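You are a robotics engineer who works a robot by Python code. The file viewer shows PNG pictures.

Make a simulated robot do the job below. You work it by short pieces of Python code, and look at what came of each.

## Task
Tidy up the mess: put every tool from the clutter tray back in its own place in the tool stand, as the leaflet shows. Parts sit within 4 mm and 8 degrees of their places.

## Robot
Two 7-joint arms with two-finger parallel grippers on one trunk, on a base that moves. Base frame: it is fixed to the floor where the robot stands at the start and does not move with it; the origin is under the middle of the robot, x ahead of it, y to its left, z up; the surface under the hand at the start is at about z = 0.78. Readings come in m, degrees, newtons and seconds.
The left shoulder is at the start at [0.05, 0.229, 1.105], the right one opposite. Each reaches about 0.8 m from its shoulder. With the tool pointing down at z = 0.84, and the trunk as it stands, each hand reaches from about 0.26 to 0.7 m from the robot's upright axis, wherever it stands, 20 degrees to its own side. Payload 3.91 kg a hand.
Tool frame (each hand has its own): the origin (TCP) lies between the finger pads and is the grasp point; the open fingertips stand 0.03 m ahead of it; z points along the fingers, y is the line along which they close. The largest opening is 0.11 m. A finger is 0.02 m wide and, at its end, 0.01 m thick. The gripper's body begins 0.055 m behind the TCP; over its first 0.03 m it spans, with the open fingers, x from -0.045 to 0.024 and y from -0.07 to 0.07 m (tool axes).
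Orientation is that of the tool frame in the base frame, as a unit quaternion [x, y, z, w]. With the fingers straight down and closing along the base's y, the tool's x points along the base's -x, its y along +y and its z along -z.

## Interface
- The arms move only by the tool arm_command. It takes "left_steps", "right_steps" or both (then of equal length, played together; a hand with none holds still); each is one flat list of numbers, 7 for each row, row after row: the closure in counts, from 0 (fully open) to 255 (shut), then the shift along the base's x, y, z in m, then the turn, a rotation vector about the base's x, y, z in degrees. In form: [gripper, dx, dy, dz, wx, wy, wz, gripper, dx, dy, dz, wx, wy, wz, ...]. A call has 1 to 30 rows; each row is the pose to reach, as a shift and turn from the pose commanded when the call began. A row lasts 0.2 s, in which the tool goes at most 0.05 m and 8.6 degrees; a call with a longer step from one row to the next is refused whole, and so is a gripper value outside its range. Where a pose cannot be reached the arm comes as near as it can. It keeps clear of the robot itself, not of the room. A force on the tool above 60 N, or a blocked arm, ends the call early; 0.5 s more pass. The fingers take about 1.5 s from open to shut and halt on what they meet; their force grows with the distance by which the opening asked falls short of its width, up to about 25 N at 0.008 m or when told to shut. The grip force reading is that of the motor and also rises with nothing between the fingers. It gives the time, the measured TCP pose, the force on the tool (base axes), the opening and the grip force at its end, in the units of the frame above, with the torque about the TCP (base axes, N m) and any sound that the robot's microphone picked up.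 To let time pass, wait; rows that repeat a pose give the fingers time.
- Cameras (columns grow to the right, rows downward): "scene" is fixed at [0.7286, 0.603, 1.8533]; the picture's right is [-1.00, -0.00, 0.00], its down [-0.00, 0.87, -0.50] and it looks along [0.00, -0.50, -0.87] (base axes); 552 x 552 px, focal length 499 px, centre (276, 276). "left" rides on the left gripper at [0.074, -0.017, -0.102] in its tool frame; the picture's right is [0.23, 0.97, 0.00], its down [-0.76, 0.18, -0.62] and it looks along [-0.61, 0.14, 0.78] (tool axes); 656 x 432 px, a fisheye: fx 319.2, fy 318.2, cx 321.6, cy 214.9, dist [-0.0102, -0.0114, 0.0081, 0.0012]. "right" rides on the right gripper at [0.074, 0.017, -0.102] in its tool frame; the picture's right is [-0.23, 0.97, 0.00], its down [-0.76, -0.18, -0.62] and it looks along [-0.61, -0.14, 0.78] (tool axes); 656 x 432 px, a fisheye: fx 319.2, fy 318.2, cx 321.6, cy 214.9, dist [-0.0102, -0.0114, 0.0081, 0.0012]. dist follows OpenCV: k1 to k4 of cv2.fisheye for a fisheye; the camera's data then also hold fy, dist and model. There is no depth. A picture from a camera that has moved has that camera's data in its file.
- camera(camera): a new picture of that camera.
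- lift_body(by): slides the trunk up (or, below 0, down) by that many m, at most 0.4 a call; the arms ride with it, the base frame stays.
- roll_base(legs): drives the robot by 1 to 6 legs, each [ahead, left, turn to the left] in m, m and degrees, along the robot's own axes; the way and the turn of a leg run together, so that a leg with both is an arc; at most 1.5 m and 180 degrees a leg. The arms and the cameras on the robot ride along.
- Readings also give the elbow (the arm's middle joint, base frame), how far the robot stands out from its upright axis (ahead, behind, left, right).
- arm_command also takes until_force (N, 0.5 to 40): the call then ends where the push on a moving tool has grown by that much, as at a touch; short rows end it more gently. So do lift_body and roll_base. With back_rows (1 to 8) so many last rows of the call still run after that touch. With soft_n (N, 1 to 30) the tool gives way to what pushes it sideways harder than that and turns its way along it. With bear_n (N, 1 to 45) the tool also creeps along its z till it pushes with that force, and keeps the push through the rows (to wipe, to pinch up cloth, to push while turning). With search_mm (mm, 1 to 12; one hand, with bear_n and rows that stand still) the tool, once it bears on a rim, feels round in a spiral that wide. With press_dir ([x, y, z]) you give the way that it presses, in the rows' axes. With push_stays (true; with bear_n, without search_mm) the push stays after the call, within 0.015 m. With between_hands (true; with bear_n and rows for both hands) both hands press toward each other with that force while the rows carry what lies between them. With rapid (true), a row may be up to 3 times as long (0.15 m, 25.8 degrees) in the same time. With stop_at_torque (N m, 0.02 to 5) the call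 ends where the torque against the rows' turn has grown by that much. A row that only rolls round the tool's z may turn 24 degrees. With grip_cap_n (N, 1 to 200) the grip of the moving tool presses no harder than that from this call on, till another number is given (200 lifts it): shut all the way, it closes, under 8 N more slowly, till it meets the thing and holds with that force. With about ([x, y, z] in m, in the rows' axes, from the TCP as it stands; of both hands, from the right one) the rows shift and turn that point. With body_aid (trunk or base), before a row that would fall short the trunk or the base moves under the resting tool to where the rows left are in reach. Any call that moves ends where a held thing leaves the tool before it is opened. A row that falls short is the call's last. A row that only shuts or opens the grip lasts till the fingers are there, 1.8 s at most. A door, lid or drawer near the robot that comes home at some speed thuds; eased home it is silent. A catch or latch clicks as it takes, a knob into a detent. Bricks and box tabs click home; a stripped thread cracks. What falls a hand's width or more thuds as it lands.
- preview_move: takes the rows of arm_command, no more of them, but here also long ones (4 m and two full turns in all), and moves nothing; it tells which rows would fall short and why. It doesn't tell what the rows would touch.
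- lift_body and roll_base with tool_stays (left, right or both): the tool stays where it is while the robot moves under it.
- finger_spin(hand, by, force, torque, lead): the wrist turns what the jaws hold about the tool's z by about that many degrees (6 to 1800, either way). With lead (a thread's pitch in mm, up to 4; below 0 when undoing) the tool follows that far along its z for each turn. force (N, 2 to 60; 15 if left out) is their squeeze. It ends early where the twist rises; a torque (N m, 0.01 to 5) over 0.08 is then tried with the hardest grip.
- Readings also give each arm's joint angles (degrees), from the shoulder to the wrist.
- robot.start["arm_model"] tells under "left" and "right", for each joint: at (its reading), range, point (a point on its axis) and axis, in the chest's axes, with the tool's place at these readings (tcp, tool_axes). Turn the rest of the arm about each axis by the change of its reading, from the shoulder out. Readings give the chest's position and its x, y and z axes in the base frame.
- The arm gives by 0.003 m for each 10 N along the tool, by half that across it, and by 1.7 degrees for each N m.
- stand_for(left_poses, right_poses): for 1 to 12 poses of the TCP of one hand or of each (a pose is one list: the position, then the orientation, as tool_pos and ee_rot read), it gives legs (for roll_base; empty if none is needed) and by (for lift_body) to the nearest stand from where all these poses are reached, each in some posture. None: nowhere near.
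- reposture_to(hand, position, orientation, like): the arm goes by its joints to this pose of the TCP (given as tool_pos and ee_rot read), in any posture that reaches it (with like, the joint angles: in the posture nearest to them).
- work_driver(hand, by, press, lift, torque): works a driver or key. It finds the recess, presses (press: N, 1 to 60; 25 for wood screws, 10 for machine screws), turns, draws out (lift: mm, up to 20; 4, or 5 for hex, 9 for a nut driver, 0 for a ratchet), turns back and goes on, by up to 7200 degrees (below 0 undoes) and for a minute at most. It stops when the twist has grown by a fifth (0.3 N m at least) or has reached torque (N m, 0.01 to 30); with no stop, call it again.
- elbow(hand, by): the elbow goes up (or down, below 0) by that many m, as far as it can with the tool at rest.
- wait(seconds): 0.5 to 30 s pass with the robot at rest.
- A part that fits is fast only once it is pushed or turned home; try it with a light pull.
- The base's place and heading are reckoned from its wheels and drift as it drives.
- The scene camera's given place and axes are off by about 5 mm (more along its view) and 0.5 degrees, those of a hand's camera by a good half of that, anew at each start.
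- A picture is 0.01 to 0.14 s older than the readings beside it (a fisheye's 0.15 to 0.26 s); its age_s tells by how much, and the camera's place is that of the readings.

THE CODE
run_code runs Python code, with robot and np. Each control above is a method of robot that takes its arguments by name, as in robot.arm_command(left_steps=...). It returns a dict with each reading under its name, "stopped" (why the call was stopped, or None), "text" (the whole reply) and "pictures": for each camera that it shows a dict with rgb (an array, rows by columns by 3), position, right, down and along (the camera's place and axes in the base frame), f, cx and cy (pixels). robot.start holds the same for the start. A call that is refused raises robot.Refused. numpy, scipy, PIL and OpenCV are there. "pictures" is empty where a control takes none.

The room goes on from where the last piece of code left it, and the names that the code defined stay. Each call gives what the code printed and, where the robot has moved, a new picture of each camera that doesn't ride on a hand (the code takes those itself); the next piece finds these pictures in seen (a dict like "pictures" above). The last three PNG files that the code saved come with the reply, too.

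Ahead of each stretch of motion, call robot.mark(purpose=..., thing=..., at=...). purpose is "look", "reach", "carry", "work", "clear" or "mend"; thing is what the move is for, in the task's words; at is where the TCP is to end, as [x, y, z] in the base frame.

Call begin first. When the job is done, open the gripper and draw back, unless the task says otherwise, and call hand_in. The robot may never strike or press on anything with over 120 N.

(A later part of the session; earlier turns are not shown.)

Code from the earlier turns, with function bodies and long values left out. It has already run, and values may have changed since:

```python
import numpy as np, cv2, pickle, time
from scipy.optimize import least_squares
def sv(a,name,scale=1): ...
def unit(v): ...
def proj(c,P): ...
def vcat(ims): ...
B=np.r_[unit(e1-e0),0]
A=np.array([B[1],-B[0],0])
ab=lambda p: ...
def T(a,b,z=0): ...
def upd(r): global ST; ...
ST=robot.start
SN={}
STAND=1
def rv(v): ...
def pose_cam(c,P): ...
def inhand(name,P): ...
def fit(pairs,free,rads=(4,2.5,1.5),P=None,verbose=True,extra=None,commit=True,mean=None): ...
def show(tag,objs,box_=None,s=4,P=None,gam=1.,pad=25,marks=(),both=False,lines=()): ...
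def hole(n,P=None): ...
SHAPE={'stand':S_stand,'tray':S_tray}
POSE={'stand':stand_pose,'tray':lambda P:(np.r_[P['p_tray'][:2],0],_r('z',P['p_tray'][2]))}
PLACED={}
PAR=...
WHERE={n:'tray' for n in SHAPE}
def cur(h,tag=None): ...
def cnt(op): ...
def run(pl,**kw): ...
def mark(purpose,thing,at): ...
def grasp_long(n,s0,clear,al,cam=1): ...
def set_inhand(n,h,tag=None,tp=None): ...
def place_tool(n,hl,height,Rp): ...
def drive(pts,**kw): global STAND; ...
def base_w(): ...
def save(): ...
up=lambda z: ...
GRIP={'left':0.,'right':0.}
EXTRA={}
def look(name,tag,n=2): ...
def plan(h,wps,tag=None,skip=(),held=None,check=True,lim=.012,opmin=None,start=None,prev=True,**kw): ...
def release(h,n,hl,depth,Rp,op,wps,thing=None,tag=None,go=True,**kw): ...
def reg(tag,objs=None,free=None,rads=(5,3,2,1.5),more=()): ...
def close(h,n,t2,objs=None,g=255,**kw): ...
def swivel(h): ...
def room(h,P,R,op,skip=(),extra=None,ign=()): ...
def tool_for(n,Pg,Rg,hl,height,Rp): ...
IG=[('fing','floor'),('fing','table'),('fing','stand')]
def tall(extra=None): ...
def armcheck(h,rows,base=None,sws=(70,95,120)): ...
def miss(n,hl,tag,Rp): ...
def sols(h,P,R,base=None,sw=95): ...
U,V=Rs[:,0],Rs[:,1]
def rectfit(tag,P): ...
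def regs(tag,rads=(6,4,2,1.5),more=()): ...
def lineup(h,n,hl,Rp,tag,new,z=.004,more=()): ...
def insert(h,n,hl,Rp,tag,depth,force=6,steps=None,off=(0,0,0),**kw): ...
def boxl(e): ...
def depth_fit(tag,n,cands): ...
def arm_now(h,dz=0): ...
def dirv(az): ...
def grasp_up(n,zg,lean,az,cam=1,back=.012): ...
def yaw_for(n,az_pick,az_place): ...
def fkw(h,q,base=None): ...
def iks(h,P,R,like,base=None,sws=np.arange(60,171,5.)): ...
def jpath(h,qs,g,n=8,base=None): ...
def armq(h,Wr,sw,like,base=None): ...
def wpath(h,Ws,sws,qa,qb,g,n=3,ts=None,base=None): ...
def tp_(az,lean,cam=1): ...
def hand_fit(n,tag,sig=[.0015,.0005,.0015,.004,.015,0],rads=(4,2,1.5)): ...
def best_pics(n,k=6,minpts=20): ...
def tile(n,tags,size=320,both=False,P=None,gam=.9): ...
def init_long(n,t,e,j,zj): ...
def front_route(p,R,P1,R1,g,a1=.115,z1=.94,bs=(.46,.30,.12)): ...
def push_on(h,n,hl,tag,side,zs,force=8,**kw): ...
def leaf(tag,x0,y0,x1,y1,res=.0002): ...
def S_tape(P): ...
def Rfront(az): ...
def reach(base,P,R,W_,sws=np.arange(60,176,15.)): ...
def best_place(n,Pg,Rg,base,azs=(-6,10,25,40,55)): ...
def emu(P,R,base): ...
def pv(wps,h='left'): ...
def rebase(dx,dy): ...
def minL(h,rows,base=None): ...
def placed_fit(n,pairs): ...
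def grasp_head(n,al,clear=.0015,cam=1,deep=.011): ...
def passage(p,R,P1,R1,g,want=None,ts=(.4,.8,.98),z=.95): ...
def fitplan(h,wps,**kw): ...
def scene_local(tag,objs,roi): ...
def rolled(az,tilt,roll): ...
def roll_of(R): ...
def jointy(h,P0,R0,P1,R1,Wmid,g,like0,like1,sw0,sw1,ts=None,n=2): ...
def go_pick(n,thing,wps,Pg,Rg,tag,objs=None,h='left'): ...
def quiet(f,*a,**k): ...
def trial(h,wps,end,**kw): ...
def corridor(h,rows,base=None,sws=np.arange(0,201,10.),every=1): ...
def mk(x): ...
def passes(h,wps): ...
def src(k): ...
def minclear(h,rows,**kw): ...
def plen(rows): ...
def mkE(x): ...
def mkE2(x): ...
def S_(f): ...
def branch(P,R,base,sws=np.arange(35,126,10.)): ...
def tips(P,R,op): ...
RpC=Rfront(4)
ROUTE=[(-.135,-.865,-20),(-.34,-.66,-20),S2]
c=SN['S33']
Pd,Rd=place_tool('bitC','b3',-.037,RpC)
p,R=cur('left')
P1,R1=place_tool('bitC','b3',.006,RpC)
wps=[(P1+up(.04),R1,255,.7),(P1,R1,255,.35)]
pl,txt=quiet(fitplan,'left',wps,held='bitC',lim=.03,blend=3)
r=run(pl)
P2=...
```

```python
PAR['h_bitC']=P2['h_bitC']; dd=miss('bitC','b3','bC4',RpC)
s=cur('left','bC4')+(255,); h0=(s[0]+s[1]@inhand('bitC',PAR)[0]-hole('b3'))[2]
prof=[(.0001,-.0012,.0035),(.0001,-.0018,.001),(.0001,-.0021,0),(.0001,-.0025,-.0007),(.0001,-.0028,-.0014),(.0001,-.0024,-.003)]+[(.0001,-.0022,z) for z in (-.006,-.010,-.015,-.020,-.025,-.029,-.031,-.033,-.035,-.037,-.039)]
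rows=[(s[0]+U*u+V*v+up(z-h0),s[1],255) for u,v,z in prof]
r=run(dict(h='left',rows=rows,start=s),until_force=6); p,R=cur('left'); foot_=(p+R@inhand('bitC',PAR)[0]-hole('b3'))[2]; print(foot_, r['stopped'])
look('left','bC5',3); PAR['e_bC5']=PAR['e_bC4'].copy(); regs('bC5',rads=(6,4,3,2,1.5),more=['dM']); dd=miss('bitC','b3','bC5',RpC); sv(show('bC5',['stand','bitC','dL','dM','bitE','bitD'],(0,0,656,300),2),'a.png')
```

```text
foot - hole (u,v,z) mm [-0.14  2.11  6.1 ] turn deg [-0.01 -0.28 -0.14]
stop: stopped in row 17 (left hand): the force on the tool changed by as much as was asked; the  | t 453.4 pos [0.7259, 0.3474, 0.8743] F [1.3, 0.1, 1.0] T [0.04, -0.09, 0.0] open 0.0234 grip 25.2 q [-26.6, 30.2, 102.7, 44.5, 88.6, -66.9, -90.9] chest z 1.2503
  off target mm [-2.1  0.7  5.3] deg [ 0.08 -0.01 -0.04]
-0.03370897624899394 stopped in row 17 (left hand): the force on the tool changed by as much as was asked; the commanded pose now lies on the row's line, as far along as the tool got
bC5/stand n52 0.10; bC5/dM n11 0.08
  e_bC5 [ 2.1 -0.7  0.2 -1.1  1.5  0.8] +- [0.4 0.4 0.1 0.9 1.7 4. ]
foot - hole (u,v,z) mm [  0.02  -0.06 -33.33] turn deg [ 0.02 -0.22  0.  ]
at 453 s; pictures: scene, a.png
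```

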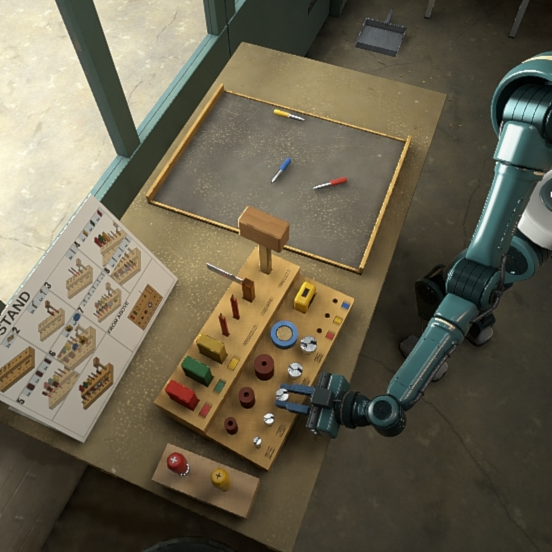

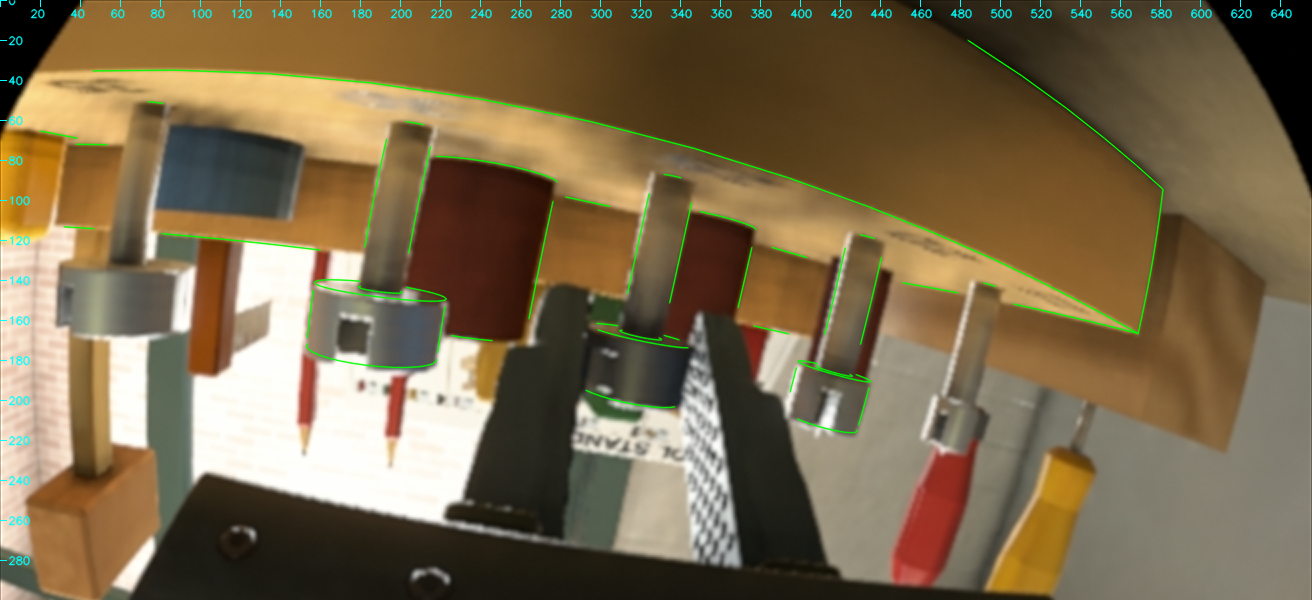

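```python
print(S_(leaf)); print([k for k in SN if k.startswith('lf')])
WHERE['bitC']='stand'; PLACED['bitC']=('b3',.034,RpC); W_=tall()
print([(q['k'],q.get('a0'),q.get('a1'),q.get('r0'),q.get('r1')) for q in SHAPE['nR'](PAR)])
for cam in (-1,1):
  for al in (20,26,32):
    Pg,Rg=grasp_long('nR',.085,.0015,al,cam); print('cam',cam,'al',al,roll_of(Rg),ab(Pg),room('left',Pg,Rg,.03,skip=('nR',),ign=IG)); sols('left',Pg,Rg,sw=60)
    for az in (-10,5):
        Pd,Rd=tool_for('nR',Pg,Rg,'nR',-.037,Rfront(az)); print('    ',az,roll_of(Rd),room('left',Pd,Rd,.026,skip=('nR',),ign=[('fing','stand')]),end=''); sols('left',Pd,Rd,sw=45)
WHERE['bitC']='left'
```

```text
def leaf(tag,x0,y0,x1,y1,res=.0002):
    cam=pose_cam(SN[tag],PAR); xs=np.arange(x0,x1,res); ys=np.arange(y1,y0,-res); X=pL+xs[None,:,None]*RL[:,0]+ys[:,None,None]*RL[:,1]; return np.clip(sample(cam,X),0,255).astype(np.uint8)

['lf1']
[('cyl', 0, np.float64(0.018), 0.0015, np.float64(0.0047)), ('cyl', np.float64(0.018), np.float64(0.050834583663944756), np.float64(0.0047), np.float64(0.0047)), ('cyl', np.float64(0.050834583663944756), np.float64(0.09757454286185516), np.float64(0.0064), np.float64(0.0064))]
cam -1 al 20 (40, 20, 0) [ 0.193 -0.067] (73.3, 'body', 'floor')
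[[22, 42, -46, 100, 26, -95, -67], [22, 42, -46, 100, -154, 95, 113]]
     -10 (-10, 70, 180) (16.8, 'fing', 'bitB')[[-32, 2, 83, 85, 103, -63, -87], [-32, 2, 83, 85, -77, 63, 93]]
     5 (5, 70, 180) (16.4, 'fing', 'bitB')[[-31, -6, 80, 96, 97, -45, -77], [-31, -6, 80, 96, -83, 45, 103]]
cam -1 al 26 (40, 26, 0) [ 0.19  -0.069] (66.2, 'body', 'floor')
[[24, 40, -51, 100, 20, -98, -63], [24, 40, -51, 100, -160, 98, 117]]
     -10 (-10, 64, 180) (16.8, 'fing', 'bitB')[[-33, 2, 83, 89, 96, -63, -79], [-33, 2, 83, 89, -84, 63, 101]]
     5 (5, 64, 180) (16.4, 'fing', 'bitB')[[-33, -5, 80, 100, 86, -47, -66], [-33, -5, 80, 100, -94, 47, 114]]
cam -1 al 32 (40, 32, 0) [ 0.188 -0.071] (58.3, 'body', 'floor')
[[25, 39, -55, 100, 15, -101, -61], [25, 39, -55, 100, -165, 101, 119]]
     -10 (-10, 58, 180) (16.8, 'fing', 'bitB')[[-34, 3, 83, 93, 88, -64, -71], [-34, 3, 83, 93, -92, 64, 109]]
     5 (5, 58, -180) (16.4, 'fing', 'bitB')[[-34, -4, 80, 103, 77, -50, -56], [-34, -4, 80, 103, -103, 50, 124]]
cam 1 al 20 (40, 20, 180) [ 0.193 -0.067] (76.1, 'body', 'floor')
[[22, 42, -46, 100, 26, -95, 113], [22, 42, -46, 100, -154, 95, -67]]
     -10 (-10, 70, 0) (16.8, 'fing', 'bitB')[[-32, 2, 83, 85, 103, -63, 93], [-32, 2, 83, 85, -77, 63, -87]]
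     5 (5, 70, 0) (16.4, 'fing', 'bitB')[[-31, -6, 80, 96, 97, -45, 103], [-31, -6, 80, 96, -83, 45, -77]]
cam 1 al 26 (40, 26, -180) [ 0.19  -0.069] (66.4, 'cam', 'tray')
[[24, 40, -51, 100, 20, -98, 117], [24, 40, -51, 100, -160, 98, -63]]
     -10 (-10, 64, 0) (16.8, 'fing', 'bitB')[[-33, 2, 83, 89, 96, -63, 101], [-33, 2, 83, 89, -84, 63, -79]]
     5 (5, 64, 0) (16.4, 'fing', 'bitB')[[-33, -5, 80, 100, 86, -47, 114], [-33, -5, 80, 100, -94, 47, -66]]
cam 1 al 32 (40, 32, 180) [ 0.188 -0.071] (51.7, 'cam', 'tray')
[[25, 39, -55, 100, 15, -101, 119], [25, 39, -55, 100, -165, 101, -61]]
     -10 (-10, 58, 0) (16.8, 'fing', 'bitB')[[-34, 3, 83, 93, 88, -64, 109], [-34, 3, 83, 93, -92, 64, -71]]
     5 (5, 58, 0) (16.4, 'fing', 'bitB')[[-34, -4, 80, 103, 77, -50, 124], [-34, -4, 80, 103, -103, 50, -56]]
at 453 s; pictures: none, as the robot has not moved
```

```python
pL,RL,_=EXTRA['leaflet']
sv(leaf('lf1',0,0,.4192,.2972,res=.0003),'a.png')
sv(leaf('lf1',.2,.0,.4192,.19,res=.00017),'b.png')
```

```text
at 453 s; pictures: a.png, b.png
```

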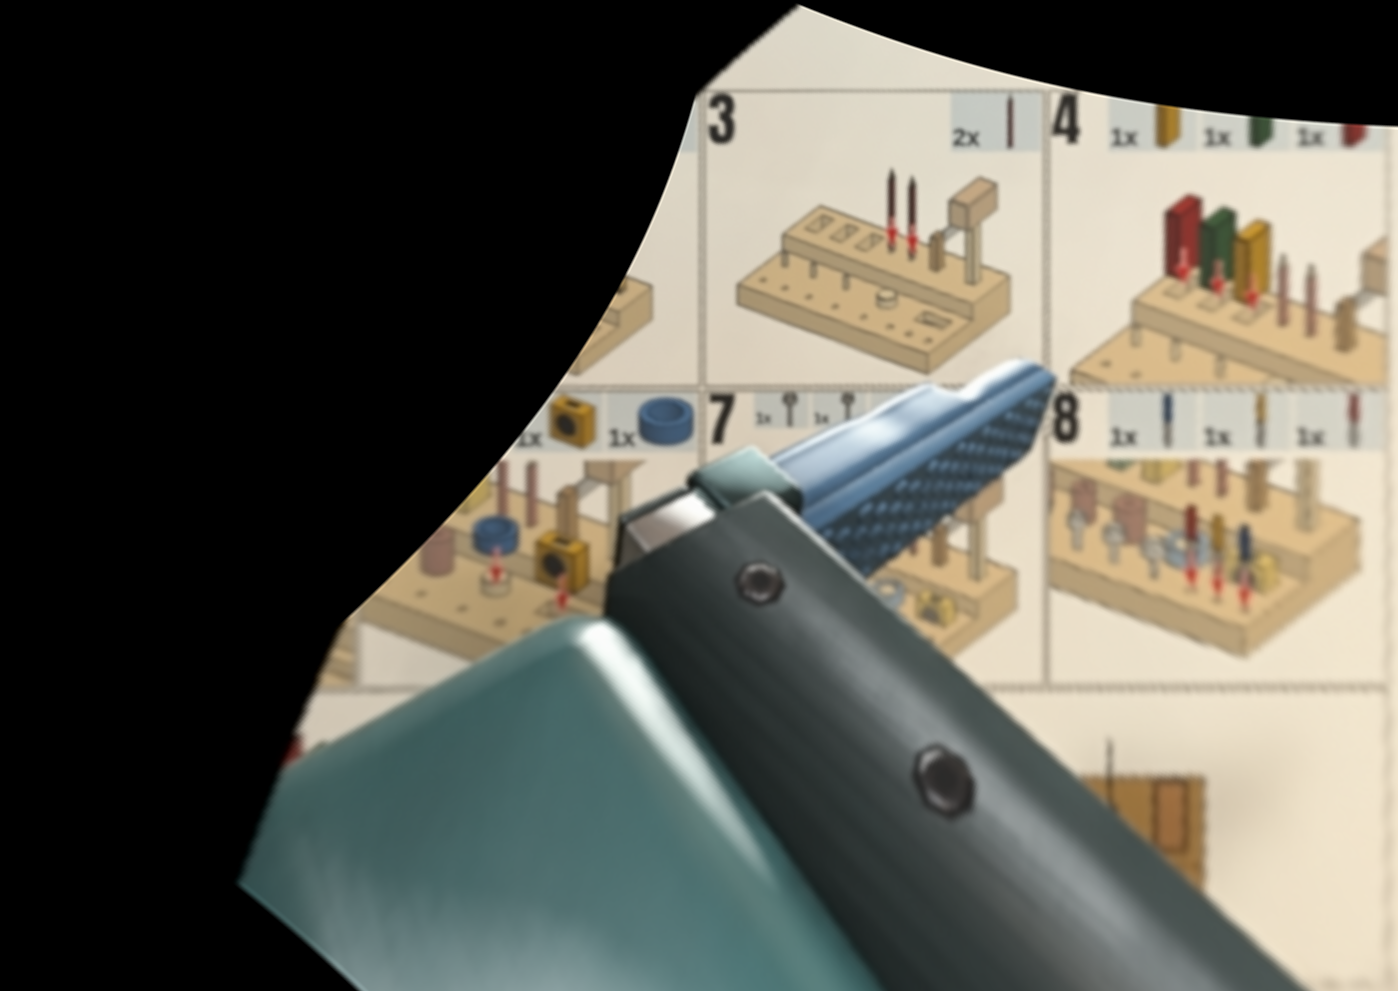

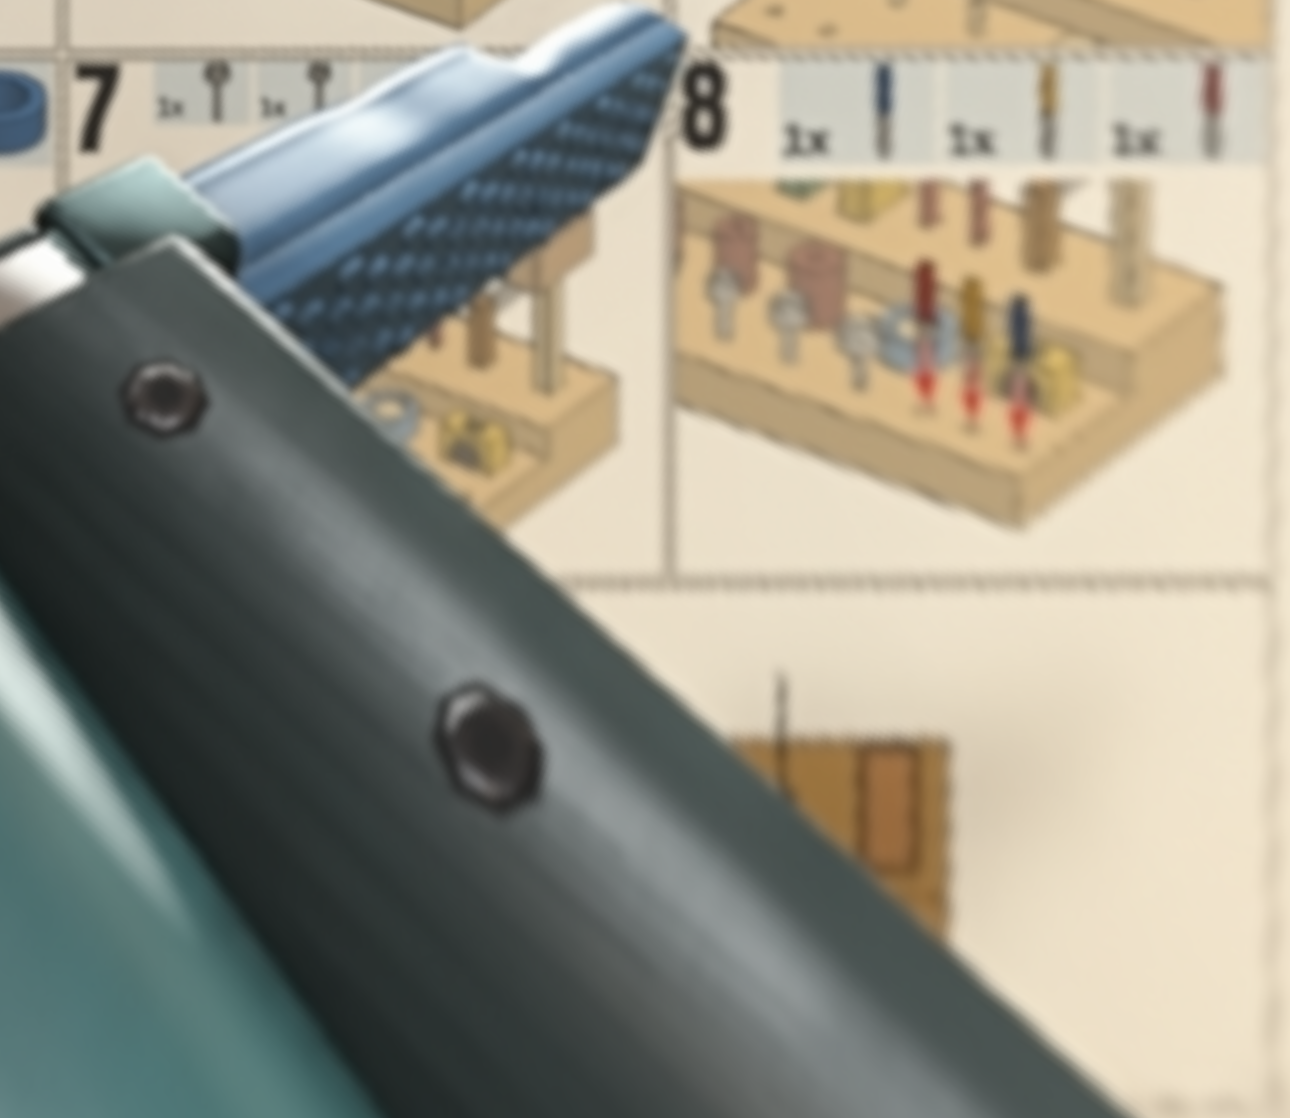

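```python
p,R=cur('left'); back=-unit(R[:,2]*[1,1,0])
r=release('left','bitC','b3',.034,RpC,.035,[up(.022)+back*.025],'25 mm Forstner bit'); save()
look('left','bC6',3); regs('bC6',more=['dM']); placed_fit('bitC',['bC6']); sv(show('bC6',['stand','bitC','bitE','bitD'],(0,0,656,300),2),'a.png')
W_=tall(); Pg,Rg=grasp_long('nR',.081,.0015,20,-1); g=cnt(.028); p,R=cur('left'); q0=ST['left_joint angles']; Pe=Pg+up(.06)+B*.015; print(swivel('left'))
def mkR(x):
    sw1,pw,a1,z1,a2,z2=x
    Wm=[T(a1,.36,z1),T(a2,.14,z2)]
    wj,_=quiet(jointy,'left',p+up(.03),R,Pe,Rg,Wm,g,q0,[22,42,-46,100,26,-95,-67],30,sw1,np.linspace(0,1,4)**pw,3)
    wj[0]=(wj[0][0],wj[0][1],GRIP['left'])
    return wj+[(Pg+up(.024),Rg,g,.7)]
rs=np.random.RandomState(1); RES=[]
for i in range(40):
    x=rs.uniform([40,.8,-.11,1.0,-.02,1.01],[70,2,-.04,1.05,.12,1.07]); w_=mkR(x); ok=passes('left',w_+[(Pg,Rg,g)])
    pl,_=quiet(fitplan,'left',w_,check=False); mc=minclear('left',pl['rows'][2:-4],lim=.04)[0] if ok else -1
    RES.append(np.r_[x[:6],ok,mc,plen(pl['rows']),len(pl['rows'])])
RES=np.array(RES); print(RES[:,6].mean()); print(RES[RES[:,7].argsort()][-16:])
```

```text
clear: fing-bitC 5.3@1 (4 rows)
stop: None | t 454.9 pos [0.7027, 0.3543, 0.896] F [1.1, 0.1, 0.1] T [-0.01, -0.03, 0.02] open 0.0343 grip 0.1 q [-29.1, 26.0, 104.0, 52.5, 89.0, -69.2, -86.0] chest z 1.2504
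  off target mm [ 0.7 -0.5 -0.3] deg [-0.08 -0.08  0.1 ]
bC6/stand n74 0.12; bC6/dM n20 0.15
  e_bC6 [ 1.5 -0.6 -0.2  1.4  2.5  0.3] +- [0.4 0.5 0.2 0.8 1.4 3.6]
bitC depth 32.9 tilt [1.1 0.2]
25.870846409673675
1.0
[[ 45.863   1.498  -0.042   1.042   0.014   1.04    1.     15.8     0.756 169.     27.   ]
 [ 44.212   1.038  -0.054   1.048   0.024   1.052   1.     15.9     0.715 164.     25.   ]
 [ 51.7     1.383  -0.068   1.027   0.11    1.065   1.     16.6     0.669 163.     26.   ]
 [ 60.727   1.997  -0.098   1.007   0.111   1.052   1.     17.1     0.684 169.     27.   ]
 [ 44.178   1.769  -0.082   1.008   0.11    1.031   1.     17.7     0.677 166.     27.   ]
 [ 51.846   1.956  -0.098   1.006  -0.001   1.04    1.     18.3     0.775 174.     29.   ]
 [ 42.159   1.961  -0.07    1.01    0.015   1.055   1.     18.8     0.743 169.     28.   ]
 [ 56.585   1.81   -0.101   1.014   0.062   1.068   1.     18.8     0.705 168.     27.   ]
 [ 46.134   1.854  -0.108   1.034   0.038   1.044   1.     18.8     0.73  170.     28.   ]
 [ 58.503   1.939  -0.043   1.028   0.108   1.048   1.     18.9     0.685 168.     27.   ]
 [ 67.101   1.488  -0.11    1.031   0.026   1.042   1.     18.9     0.75  174.     28.   ]
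 [ 54.708   1.519  -0.109   1.03    0.041   1.058   1.     21.7     0.718 168.     27.   ]
 [ 48.413   1.747  -0.103   1.022   0.107   1.028   1.     22.2     0.687 168.     27.   ]
 [ 60.595   1.802  -0.109   1.038   0.118   1.055   1.     25.      0.687 168.     27.   ]
 [ 43.93    1.771  -0.086   1.047   0.061   1.063   1.     25.1     0.705 166.     27.   ]
 [ 48.098   1.875  -0.08    1.048   0.073   1.047   1.     26.      0.709 168.     27.   ]]
at 455 s; pictures: scene, a.png
```

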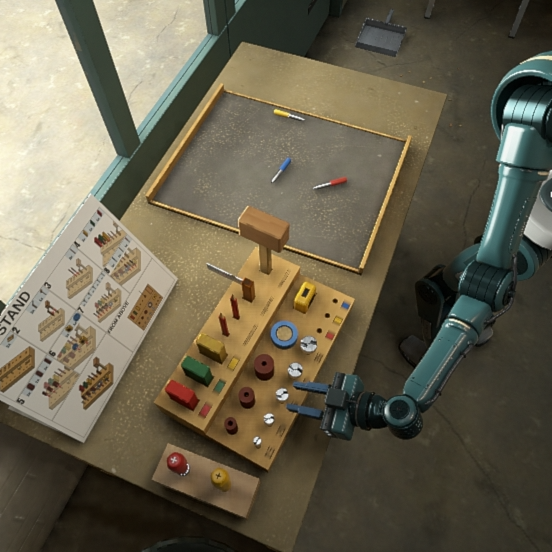

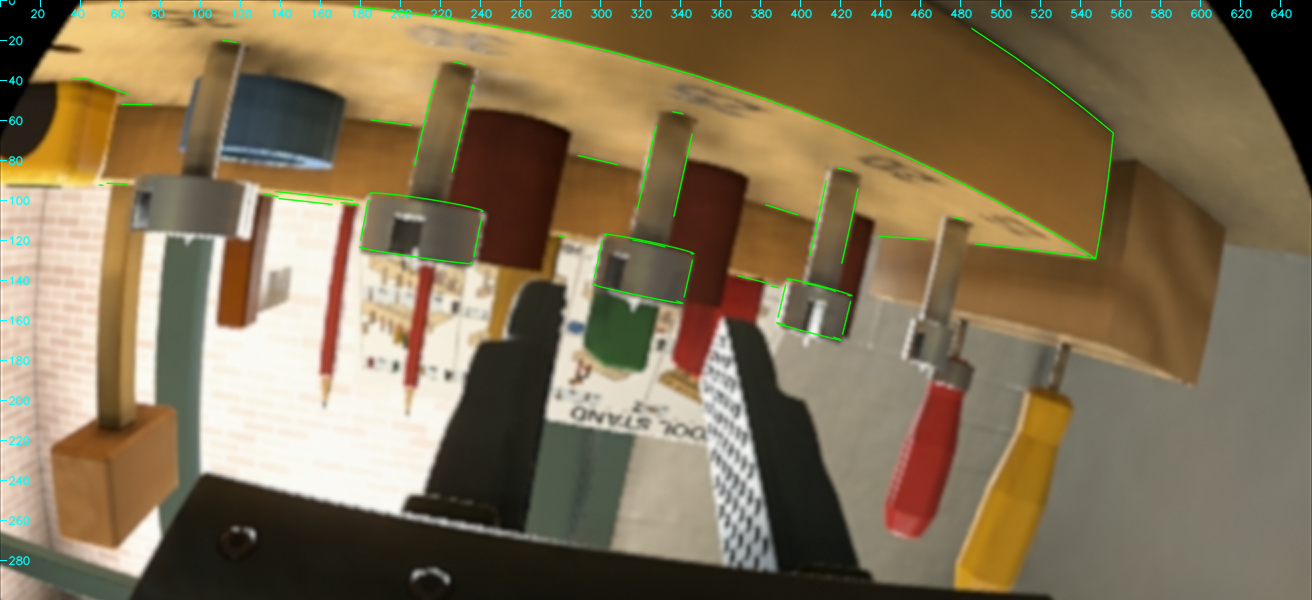

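```python
wps=mkR((50,1.7,-.105,1.04,.09,1.05)); pl,txt=quiet(fitplan,'left',wps,lim=.04); print(txt); armcheck('left',pl['rows'],sws=(15,25,40,55,70,85)); minL('left',pl['rows'])
for P,R_,*_ in wps: print(ab(P),round(P[2],3),roll_of(R_),end=' | ')
if 'every row is in reach' in txt and minclear('left',pl['rows'][2:-4],lim=.04)[0]>18:
    ok=go_pick('nR','red nail set',wps,Pg,Rg,'nR1',objs=['tray','nB','nR']); print(ok)
```

```text
clear: fing-bitE 10.6@2, fing-bitC 15.5@2, fing-nR 17.3@26, fing-floor 25.5@26, fing-bitB 27.3@4, fing-bitD 33.3@1, fing-tray 33.5@19, fing-table 33.6@26 (27 rows)
every row is in reach

arm room by swivel (15, 25, 40, 55, 70, 85) [119. 122. 143. 144. 107.  98.] rows [25 26 22 23 23 23] swivel now 26
shoulder-wrist 0.308..0.559 (row 14)
[0.069 0.484] 0.933 (-1, 65, -172) | [0.063 0.408] 0.937 (-5, 62, -166) | [0.054 0.331] 0.94 (-10, 58, -162) | [0.082 0.209] 0.92 (-32, 50, -161) | [0.089 0.11 ] 0.901 (-58, 40, -161) | [0.107 0.052] 0.882 (-79, 28, -157) | [0.11  0.019] 0.869 (-89, 13, -149) | [ 0.144 -0.012] 0.868 (8, 5, -39) | [ 0.196 -0.05 ] 0.882 (40, 20, 0) | [ 0.196 -0.065] 0.846 (40, 20, 0) | clear: fing-bitE 10.6@2 (27 rows)
stop: None | t 460.9 pos [0.595, -0.2756, 0.8467] F [0.5, 0.7, 0.0] T [0.0, 0.01, 0.02] open 0.0278 grip 0.0 q [12.9, 33.0, -27.9, 104.0, 15.4, -102.7, -79.8] chest z 1.2508
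  off target mm [-0.5 -0.4  0.5] deg [ 0.1  -0.07 -0.22]
swivel 44
nR1/tray n9 0.32; nR1/nB n17 0.26; nR1/nR n52 0.61
  e_nR1 [ 2.1  1.8  0.9 -0.4 -1.   0.6] +- [0.2 0.2 0.3 1.7 1.7 1.5]
hand - grasp [ 1.8  1.4 25.6]
nR1/nR n53 0.46
  p_nR [  648.   -263.5 -2811.6] +- [0.2 0.4 5.8]
shift [ 0.2 -0.5 -6.8]
True
at 461 s; pictures: scene, a.png, b.png
```

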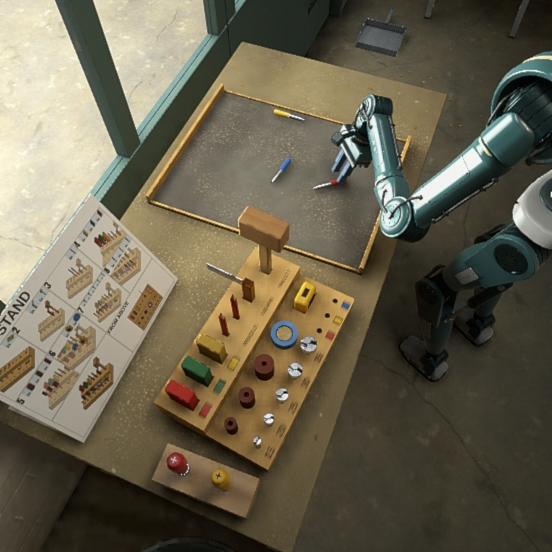

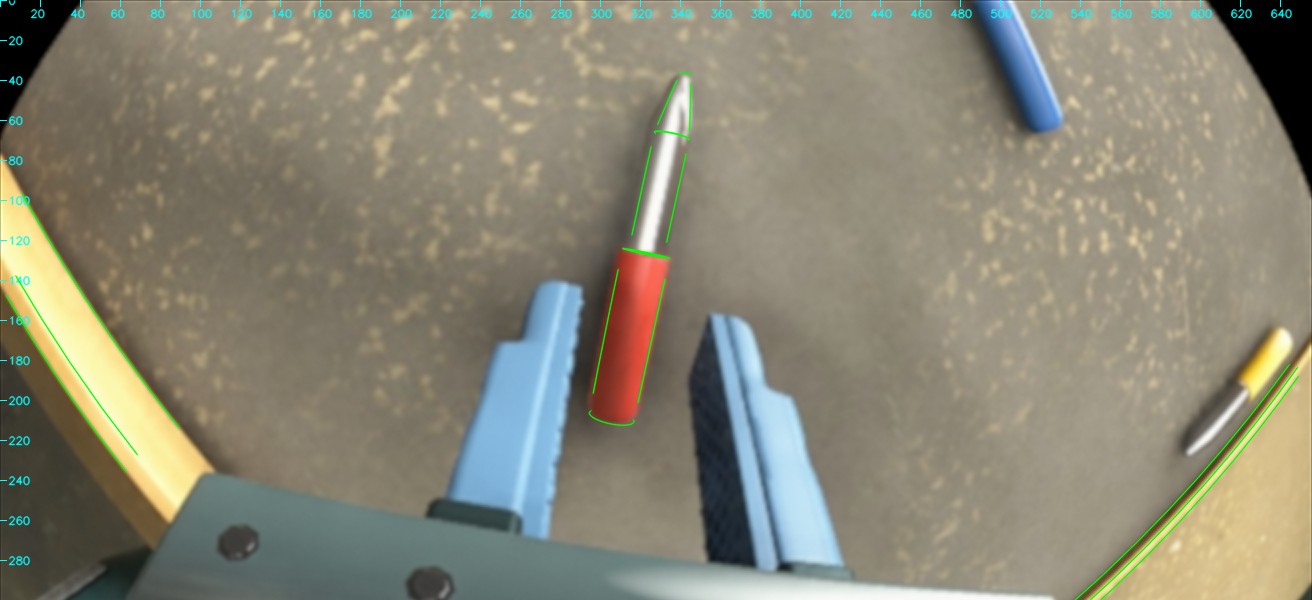

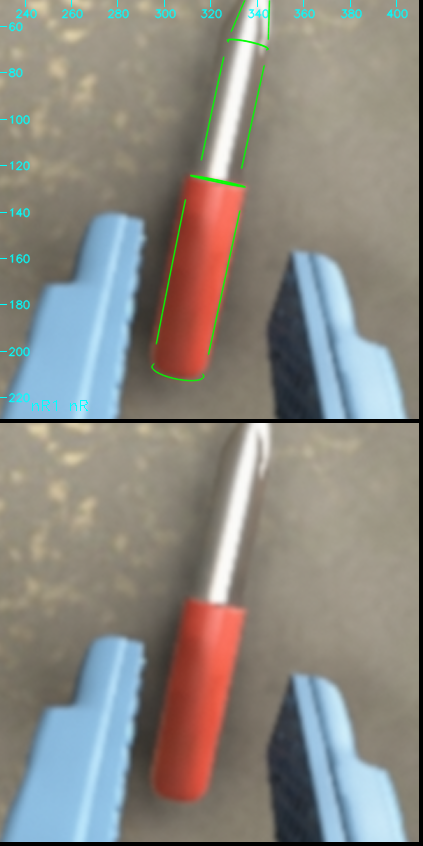

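```python
fit([('nR1','nR')],{'p_nR':[.001,.001,.02]},rads=(3,2,1.5))
PAR['q_nR']=np.zeros(2); _old=POSE['nR']
def tilted(old,key):
    def f(P):
        p,R=old(P); M=rv(-R[:,1]*P[key][0]); c=p+R@[.075,0,0]; return c+M@(p-c)+up(P[key][1]),M@R
    return f
POSE['nR']=tilted(_old,'q_nR')
tags=[t for _,t in best_pics('nR',8)]; print(tags)
P2=fit([(t,'nR') for t in ['nR1','bE1d','bE1']+[t for t in tags if t[:2] not in('nR','bE')][:4]],{'p_nR':[.002,.002,.02],'q_nR':[.05,.0005]},rads=(4,3,2),commit=False)
print(np.degrees(P2['q_nR'][0]))
sv(tile('nR',(['bE1d']+[t for t in tags if t[:2] not in('nR','bE')])[:4],size=330,both=True,P=P2),'a.png')
```

```text
nR1/nR n44 0.32
  p_nR [  648.   -263.4 -2808.7] +- [0.2 0.4 5.7]
['nR1', 's1', 'bD1d', 'bD1', 'y2d', 'y2dg', 'ma1', 'y2']
nR1/nR n50 0.49; bE1d/nR n22 0.33; bE1/nR n18 0.31; s1/nR n53 0.36; bD1d/nR n47 0.69; bD1/nR n54 0.55; y2d/nR n50 0.50
  p_nR [  648.1  -263.6 -2814.4] +- [0.1 0.2 2.7]
  q_nR [-28.9  -0.3] +- [4.9 0.1]
-1.6547448204515542
at 461 s; pictures: a.png
```

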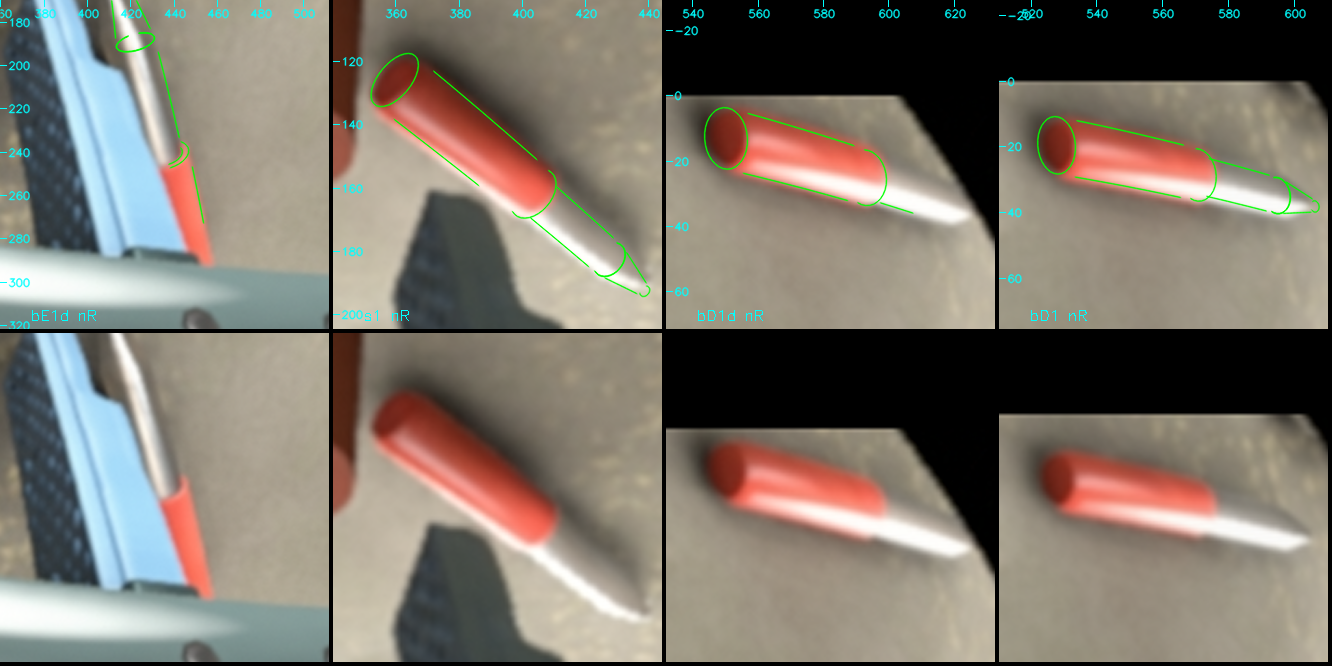

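```python
POSE['nR']=_old; PAR.pop('q_nR')
def down_and_grip(n,Pg,Rg,tag,objs,tol=.0025):
    g=GRIP['left']; pl=plan('left',[(Pg,Rg,g,.3)],tag=tag,blend=2,hold=1,prev=False); r=run(pl,until_force=5); t2=tag+'d'
    look('left',t2,3); PAR['e_'+t2]=PAR['e_'+tag].copy(); reg(t2,objs,rads=(5,3,2,1.5))
    p,R=cur('left',t2); d=Pg-p; print('left to go (tool axes)',np.round(R.T@d*1e3,1),'z',round(d[2]*1e3,1)); sv(show(t2,objs,(160,0,500,290),3),'a.png')
    if np.abs(R.T@d).max()<tol and d[2]>-.0015:
        t3=close('left',n,t2,objs=[o for o in objs if o!=n]); WHERE[n]='tray'; set_inhand(n,'left',t2); hand_fit(n,t3,sig=[.0015,.0005,.0007,.01,.003,.01],rads=(5,3,2,1.5)); sv(show(t3,[n],(260,0,400,240),3.5,both=True),'b.png'); return t3
Pg,Rg=grasp_long('nR',.081,.0013,20,-1)
t3=down_and_grip('nR',Pg,Rg,'nR1',['tray','nB','nR']); print(t3)
```

```text
clear: fing-floor 1.3@4, fing-nR 7.5@3, fing-table 9.4@4 (5 rows)
stop: None | t 462.5 pos [0.5943, -0.2767, 0.8202] F [0.4, -1.5, 1.8] T [0.01, 0.02, -0.02] open 0.0278 grip 0.1 q [12.1, 31.9, -29.4, 100.1, 13.9, -98.4, -79.1] chest z 1.2508
  off target mm [-1.2 -1.4 -1.8] deg [-0.03 -0.12  0.11]
nR1d/tray n2 0.50; nR1d/nB n13 0.36; nR1d/nR n42 0.41
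  e_nR1d [ 0.8  0.7  1.5 -0.2 -0.7  1.1] +- [0.1 0.1 0.4 1.9 1.8 1.6]
left to go (tool axes) [ 0.9 -0.4  0.5] z -0.2
stop: None | t 463.3 pos [0.5942, -0.2766, 0.8201] F [0.4, 0.8, -0.1] T [0.01, 0.02, 0.02] open 0.0131 grip 24.4 q [12.1, 31.9, -29.4, 100.2, 13.9, -98.5, -79.1] chest z 1.2508
nR1dg/tray n4 0.07; nR1dg/nB n13 0.07
  e_nR1dg [ 1.9  0.1  0.3 -0.3 -0.4  0. ] +- [0.4 0.5 0.3 2.  2.  1.9]
in hand [0.068 0.    0.051]
nR1dg/nR n27 0.69
  h_nR [  0.6  -0.9   0.2   7.4  -0.2 -12.6] +- [0.3 0.3 0.6 9.4 3.  7.3]
nR1dg
at 463 s; pictures: scene, a.png, b.png
```

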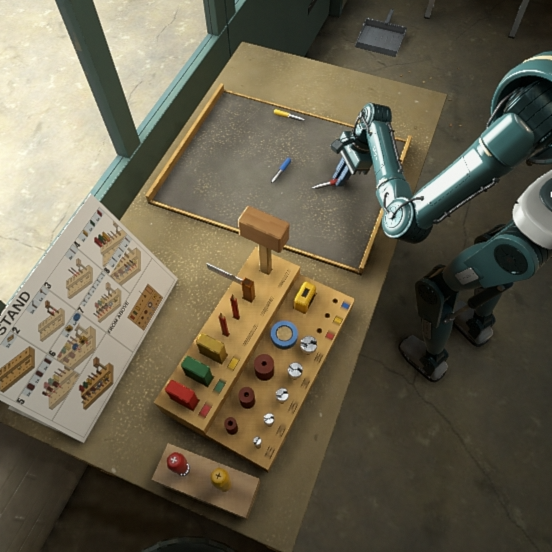

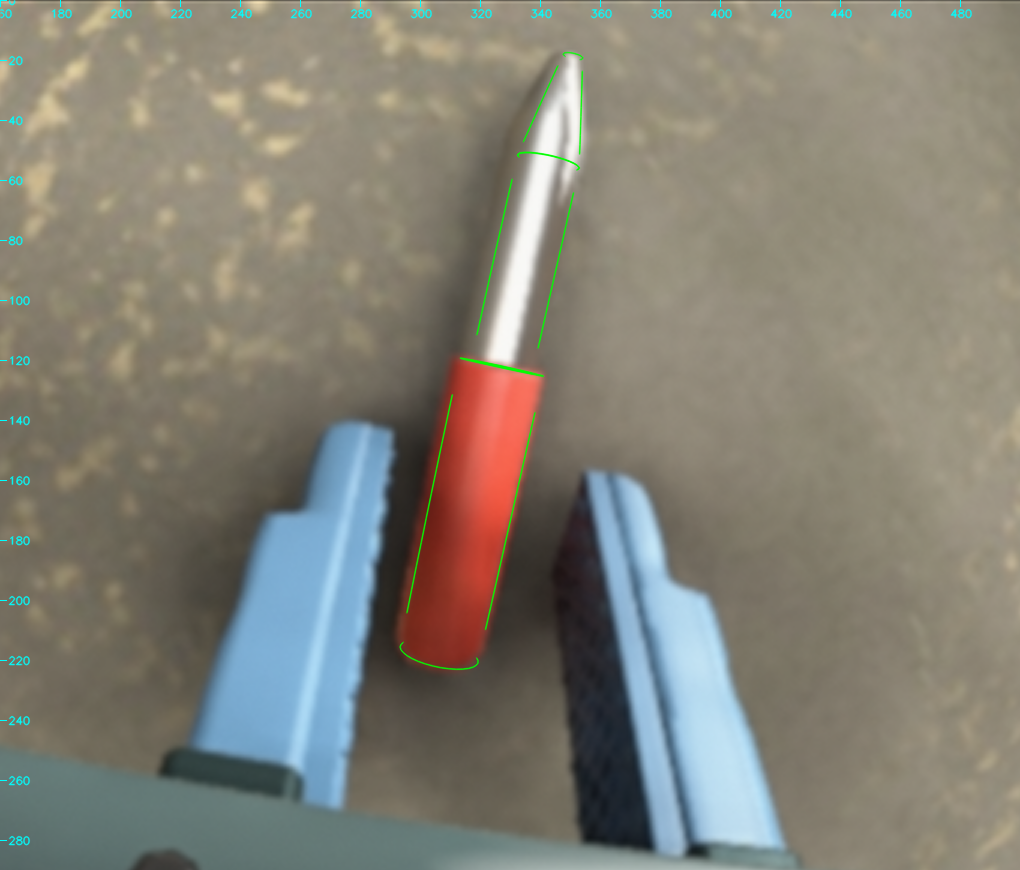

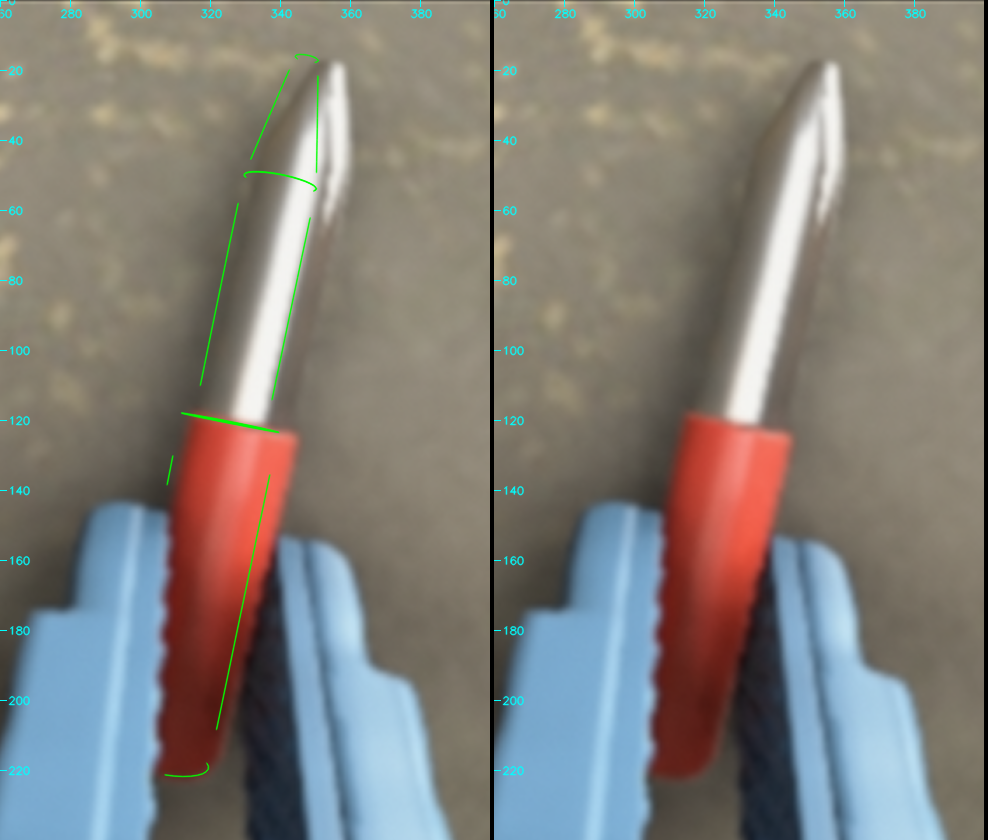

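```python
def tip_fit(n,tag,uv):
    """in-hand yaw from the tip's pixel"""
    PAR['h_'+n]=np.array([0,.0004,0,0,0,0.]); cam=pose_cam(SN[tag],PAR); tp,tR=cur('left',tag)
    def res(x):
        PAR['h_'+n][[0,5]]=x; return proj(cam,tp+tR@inhand(n,PAR)[0])-uv
    x=least_squares(res,[0,0],x_scale=[.001,.01]).x; res(x); print('h',np.round(PAR['h_'+n]*1e3,1))
tip_fit('nR',t3,(354,18.5)); sv(show(t3,['nR'],(260,0,400,240),3.5,both=True),'b.png')
RpR=Rfront(-3); p,R=cur('left'); q0=ST['left_joint angles']; P1,R1=place_tool('nR','nR',.006,RpR); Pd,Rd=place_tool('nR','nR',-.04,RpR)
print(room('left',Pd,Rd,.026,skip=('nR',))); sols('left',Pd,Rd,sw=45); print(ab(P1),P1[2],ab(P1-R1[:,2]*.19))
def mkR2(x):
    sw1,pw,a2,z2,z0,da,dz=x
    Wm=[T(a2,.14,z2)]
    wj,_=quiet(jointy,'left',p+up(z0),R,P1+up(dz)-A*da-B*.015,R1,Wm,255,q0,[-32,-2,82,90,100,-55,-82],44,sw1,1-(1-np.linspace(0,1,3))**pw,4)
    return [(p+up(z0*.7),R,255,.8)]+wj+[(P1+up(.02),R1,255,.7),(P1,R1,255,.5)]
rs=np.random.RandomState(1); RES=[]
for i in range(40):
    x=rs.uniform([35,.9,-.01,1.02,.05,0,.035],[60,2.,.10,1.09,.08,.02,.05]); w_=mkR2(x); ok=passes('left',w_+[(Pd,Rd,255)])
    pl,_=quiet(fitplan,'left',w_,check=False); mc=minclear('left',pl['rows'][4:-6],lim=.04,held='nR',opmin=.013)[0] if ok else -1
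    RES.append(np.r_[x,ok,mc,plen(pl['rows']),len(pl['rows'])])
RES=np.array(RES); print(RES[:,7].mean()); print(RES[RES[:,8].argsort()][-14:])
```

```text
h [0.5 0.4 0.  0.  0.  8.6]
(17.1, 'fing', 'bitB')
[[-32, -2, 82, 89, 101, -55, -83], [-32, -2, 82, 89, -79, 55, 97]]
[0.075 0.388] 0.91504655918764 [-0.104  0.398]
1.0
[[ 53.819   0.973   0.019   1.076   0.056   0.013   0.043   1.     25.2     0.595 162.     25.   ]
 [ 45.354   0.955   0.049   1.066   0.065   0.019   0.044   1.     25.3     0.575 161.     26.   ]
 [ 49.353   1.061   0.055   1.069   0.053   0.008   0.045   1.     26.4     0.569 161.     25.   ]
 [ 51.039   1.329   0.043   1.062   0.066   0.019   0.049   1.     26.7     0.611 166.     27.   ]
 [ 59.207   1.245   0.066   1.081   0.077   0.002   0.036   1.     27.3     0.586 165.     26.   ]
 [ 50.584   0.917   0.092   1.068   0.08    0.003   0.037   1.     29.3     0.55  159.     25.   ]
 [ 44.415   1.971   0.057   1.078   0.067   0.013   0.039   1.     35.5     0.632 169.     27.   ]
 [ 45.842   1.788   0.025   1.083   0.067   0.004   0.047   1.     35.6     0.653 168.     27.   ]
 [ 43.694   1.726   0.07    1.082   0.069   0.015   0.04    1.     36.2     0.609 166.     27.   ]
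 [ 49.671   1.725   0.084   1.073   0.071   0.017   0.04    1.     36.3     0.604 167.     27.   ]
 [ 41.748   1.885   0.037   1.088   0.07    0.012   0.037   1.     37.2     0.641 168.     27.   ]
 [ 50.158   1.526   0.025   1.089   0.067   0.008   0.043   1.     37.8     0.638 167.     27.   ]
 [ 35.349   1.158   0.058   1.086   0.079   0.011   0.049   1.     40.      0.585 160.     26.   ]
 [ 43.618   1.934   0.054   1.082   0.075   0.018   0.042   1.     40.      0.638 169.     27.   ]]
at 463 s; pictures: scene, b.png
```

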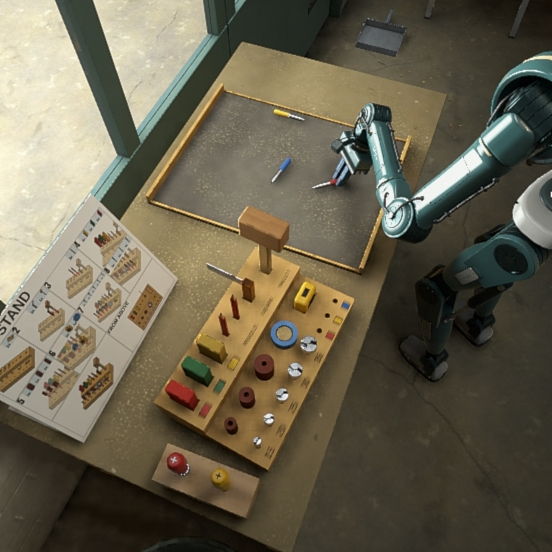

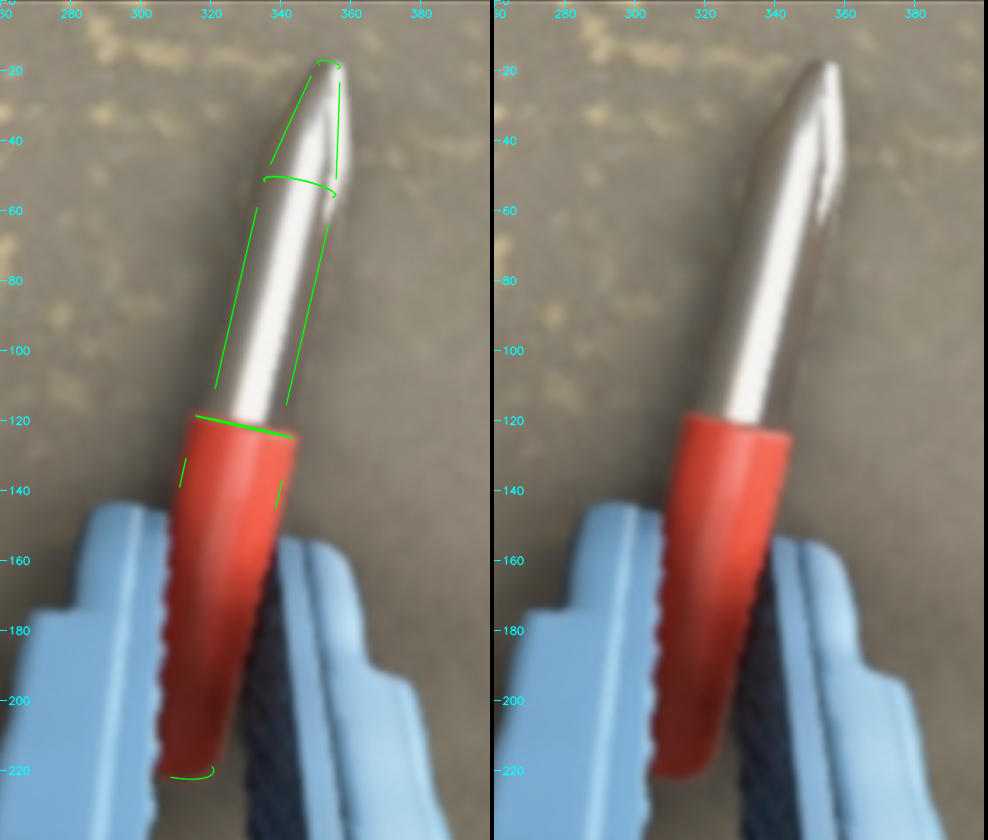

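```python
wps=mkR2((45,1.2,.06,1.08,.07,.005,.04)); pl,txt=quiet(fitplan,'left',wps,held='nR',lim=.04); print(txt); armcheck('left',pl['rows'],sws=(25,40,55,70,85)); minL('left',pl['rows'])
def over_hole(n,tag,Rp,stag,sbox):
    upd(robot.wait(seconds=.5)); look('left',tag,4); regs(tag,rads=(8,5,3,2,1.5)); dd=miss(n,n,tag,Rp)
    c=look('scene',stag,6); c['where'][n]='left'; c['mate']={'left':tag}
    sv(show(tag,['stand',n,'bitB','tape','roll'],(0,0,656,300),2),'a.png'); sv(vcat([show(tag,[n,'stand'],(315,0,395,60),7.2,both=True,gam=.8),show(stag,[n,'stand'],sbox,9.6,both=True)]),'b.png')
if 'every row is in reach' in txt and passes('left',wps+[(Pd,Rd,255)]) and minclear('left',pl['rows'][4:-6],lim=.04,held='nR',opmin=.013)[0]>20:
    mark('carry','red nail set',Pd); r=run(pl,rapid=True); print(swivel('left'))
    over_hole('nR','nR2',RpR,'S34',(290,300,350,350)); pv([(Pd,Rd)])
```

```text
clear: held-floor 1.4@1, fing-floor 2.4@1, held-stand 6.0@25, held-table 9.5@1, fing-table 10.5@1, fing-bitB 31.7@25, held-tape 31.8@20, held-bitB 35.1@25 (26 rows)
every row is in reach

arm room by swivel (25, 40, 55, 70, 85) [122. 140. 145. 107.  98.] rows [1 1 3 4 4] swivel now 44
shoulder-wrist 0.280..0.432 (row 11)
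stop: None | t 468.6 pos [0.6435, 0.1914, 0.9148] F [0.3, 0.3, -0.1] T [0.01, 0.01, 0.0] open 0.013 grip 25.8 q [-35.8, -1.7, 82.5, 96.5, 100.9, -54.4, -75.1] chest z 1.2518
  off target mm [ 0.5  0.3 -0.2] deg [-0.06 -0.19 -0.22]
47.556202129599974
nR2/stand n83 0.16
  e_nR2 [ 1.3 -0.6  0.3  1.   1.1 -0.7] +- [0.5 0.3 0.3 0.9 1.8 2.3]
foot - hole (u,v,z) mm [-0.17  1.56  6.41] turn deg [ 0.23  0.07 -0.33]
every row is in reach
at 469 s; pictures: scene, a.png, b.png
```

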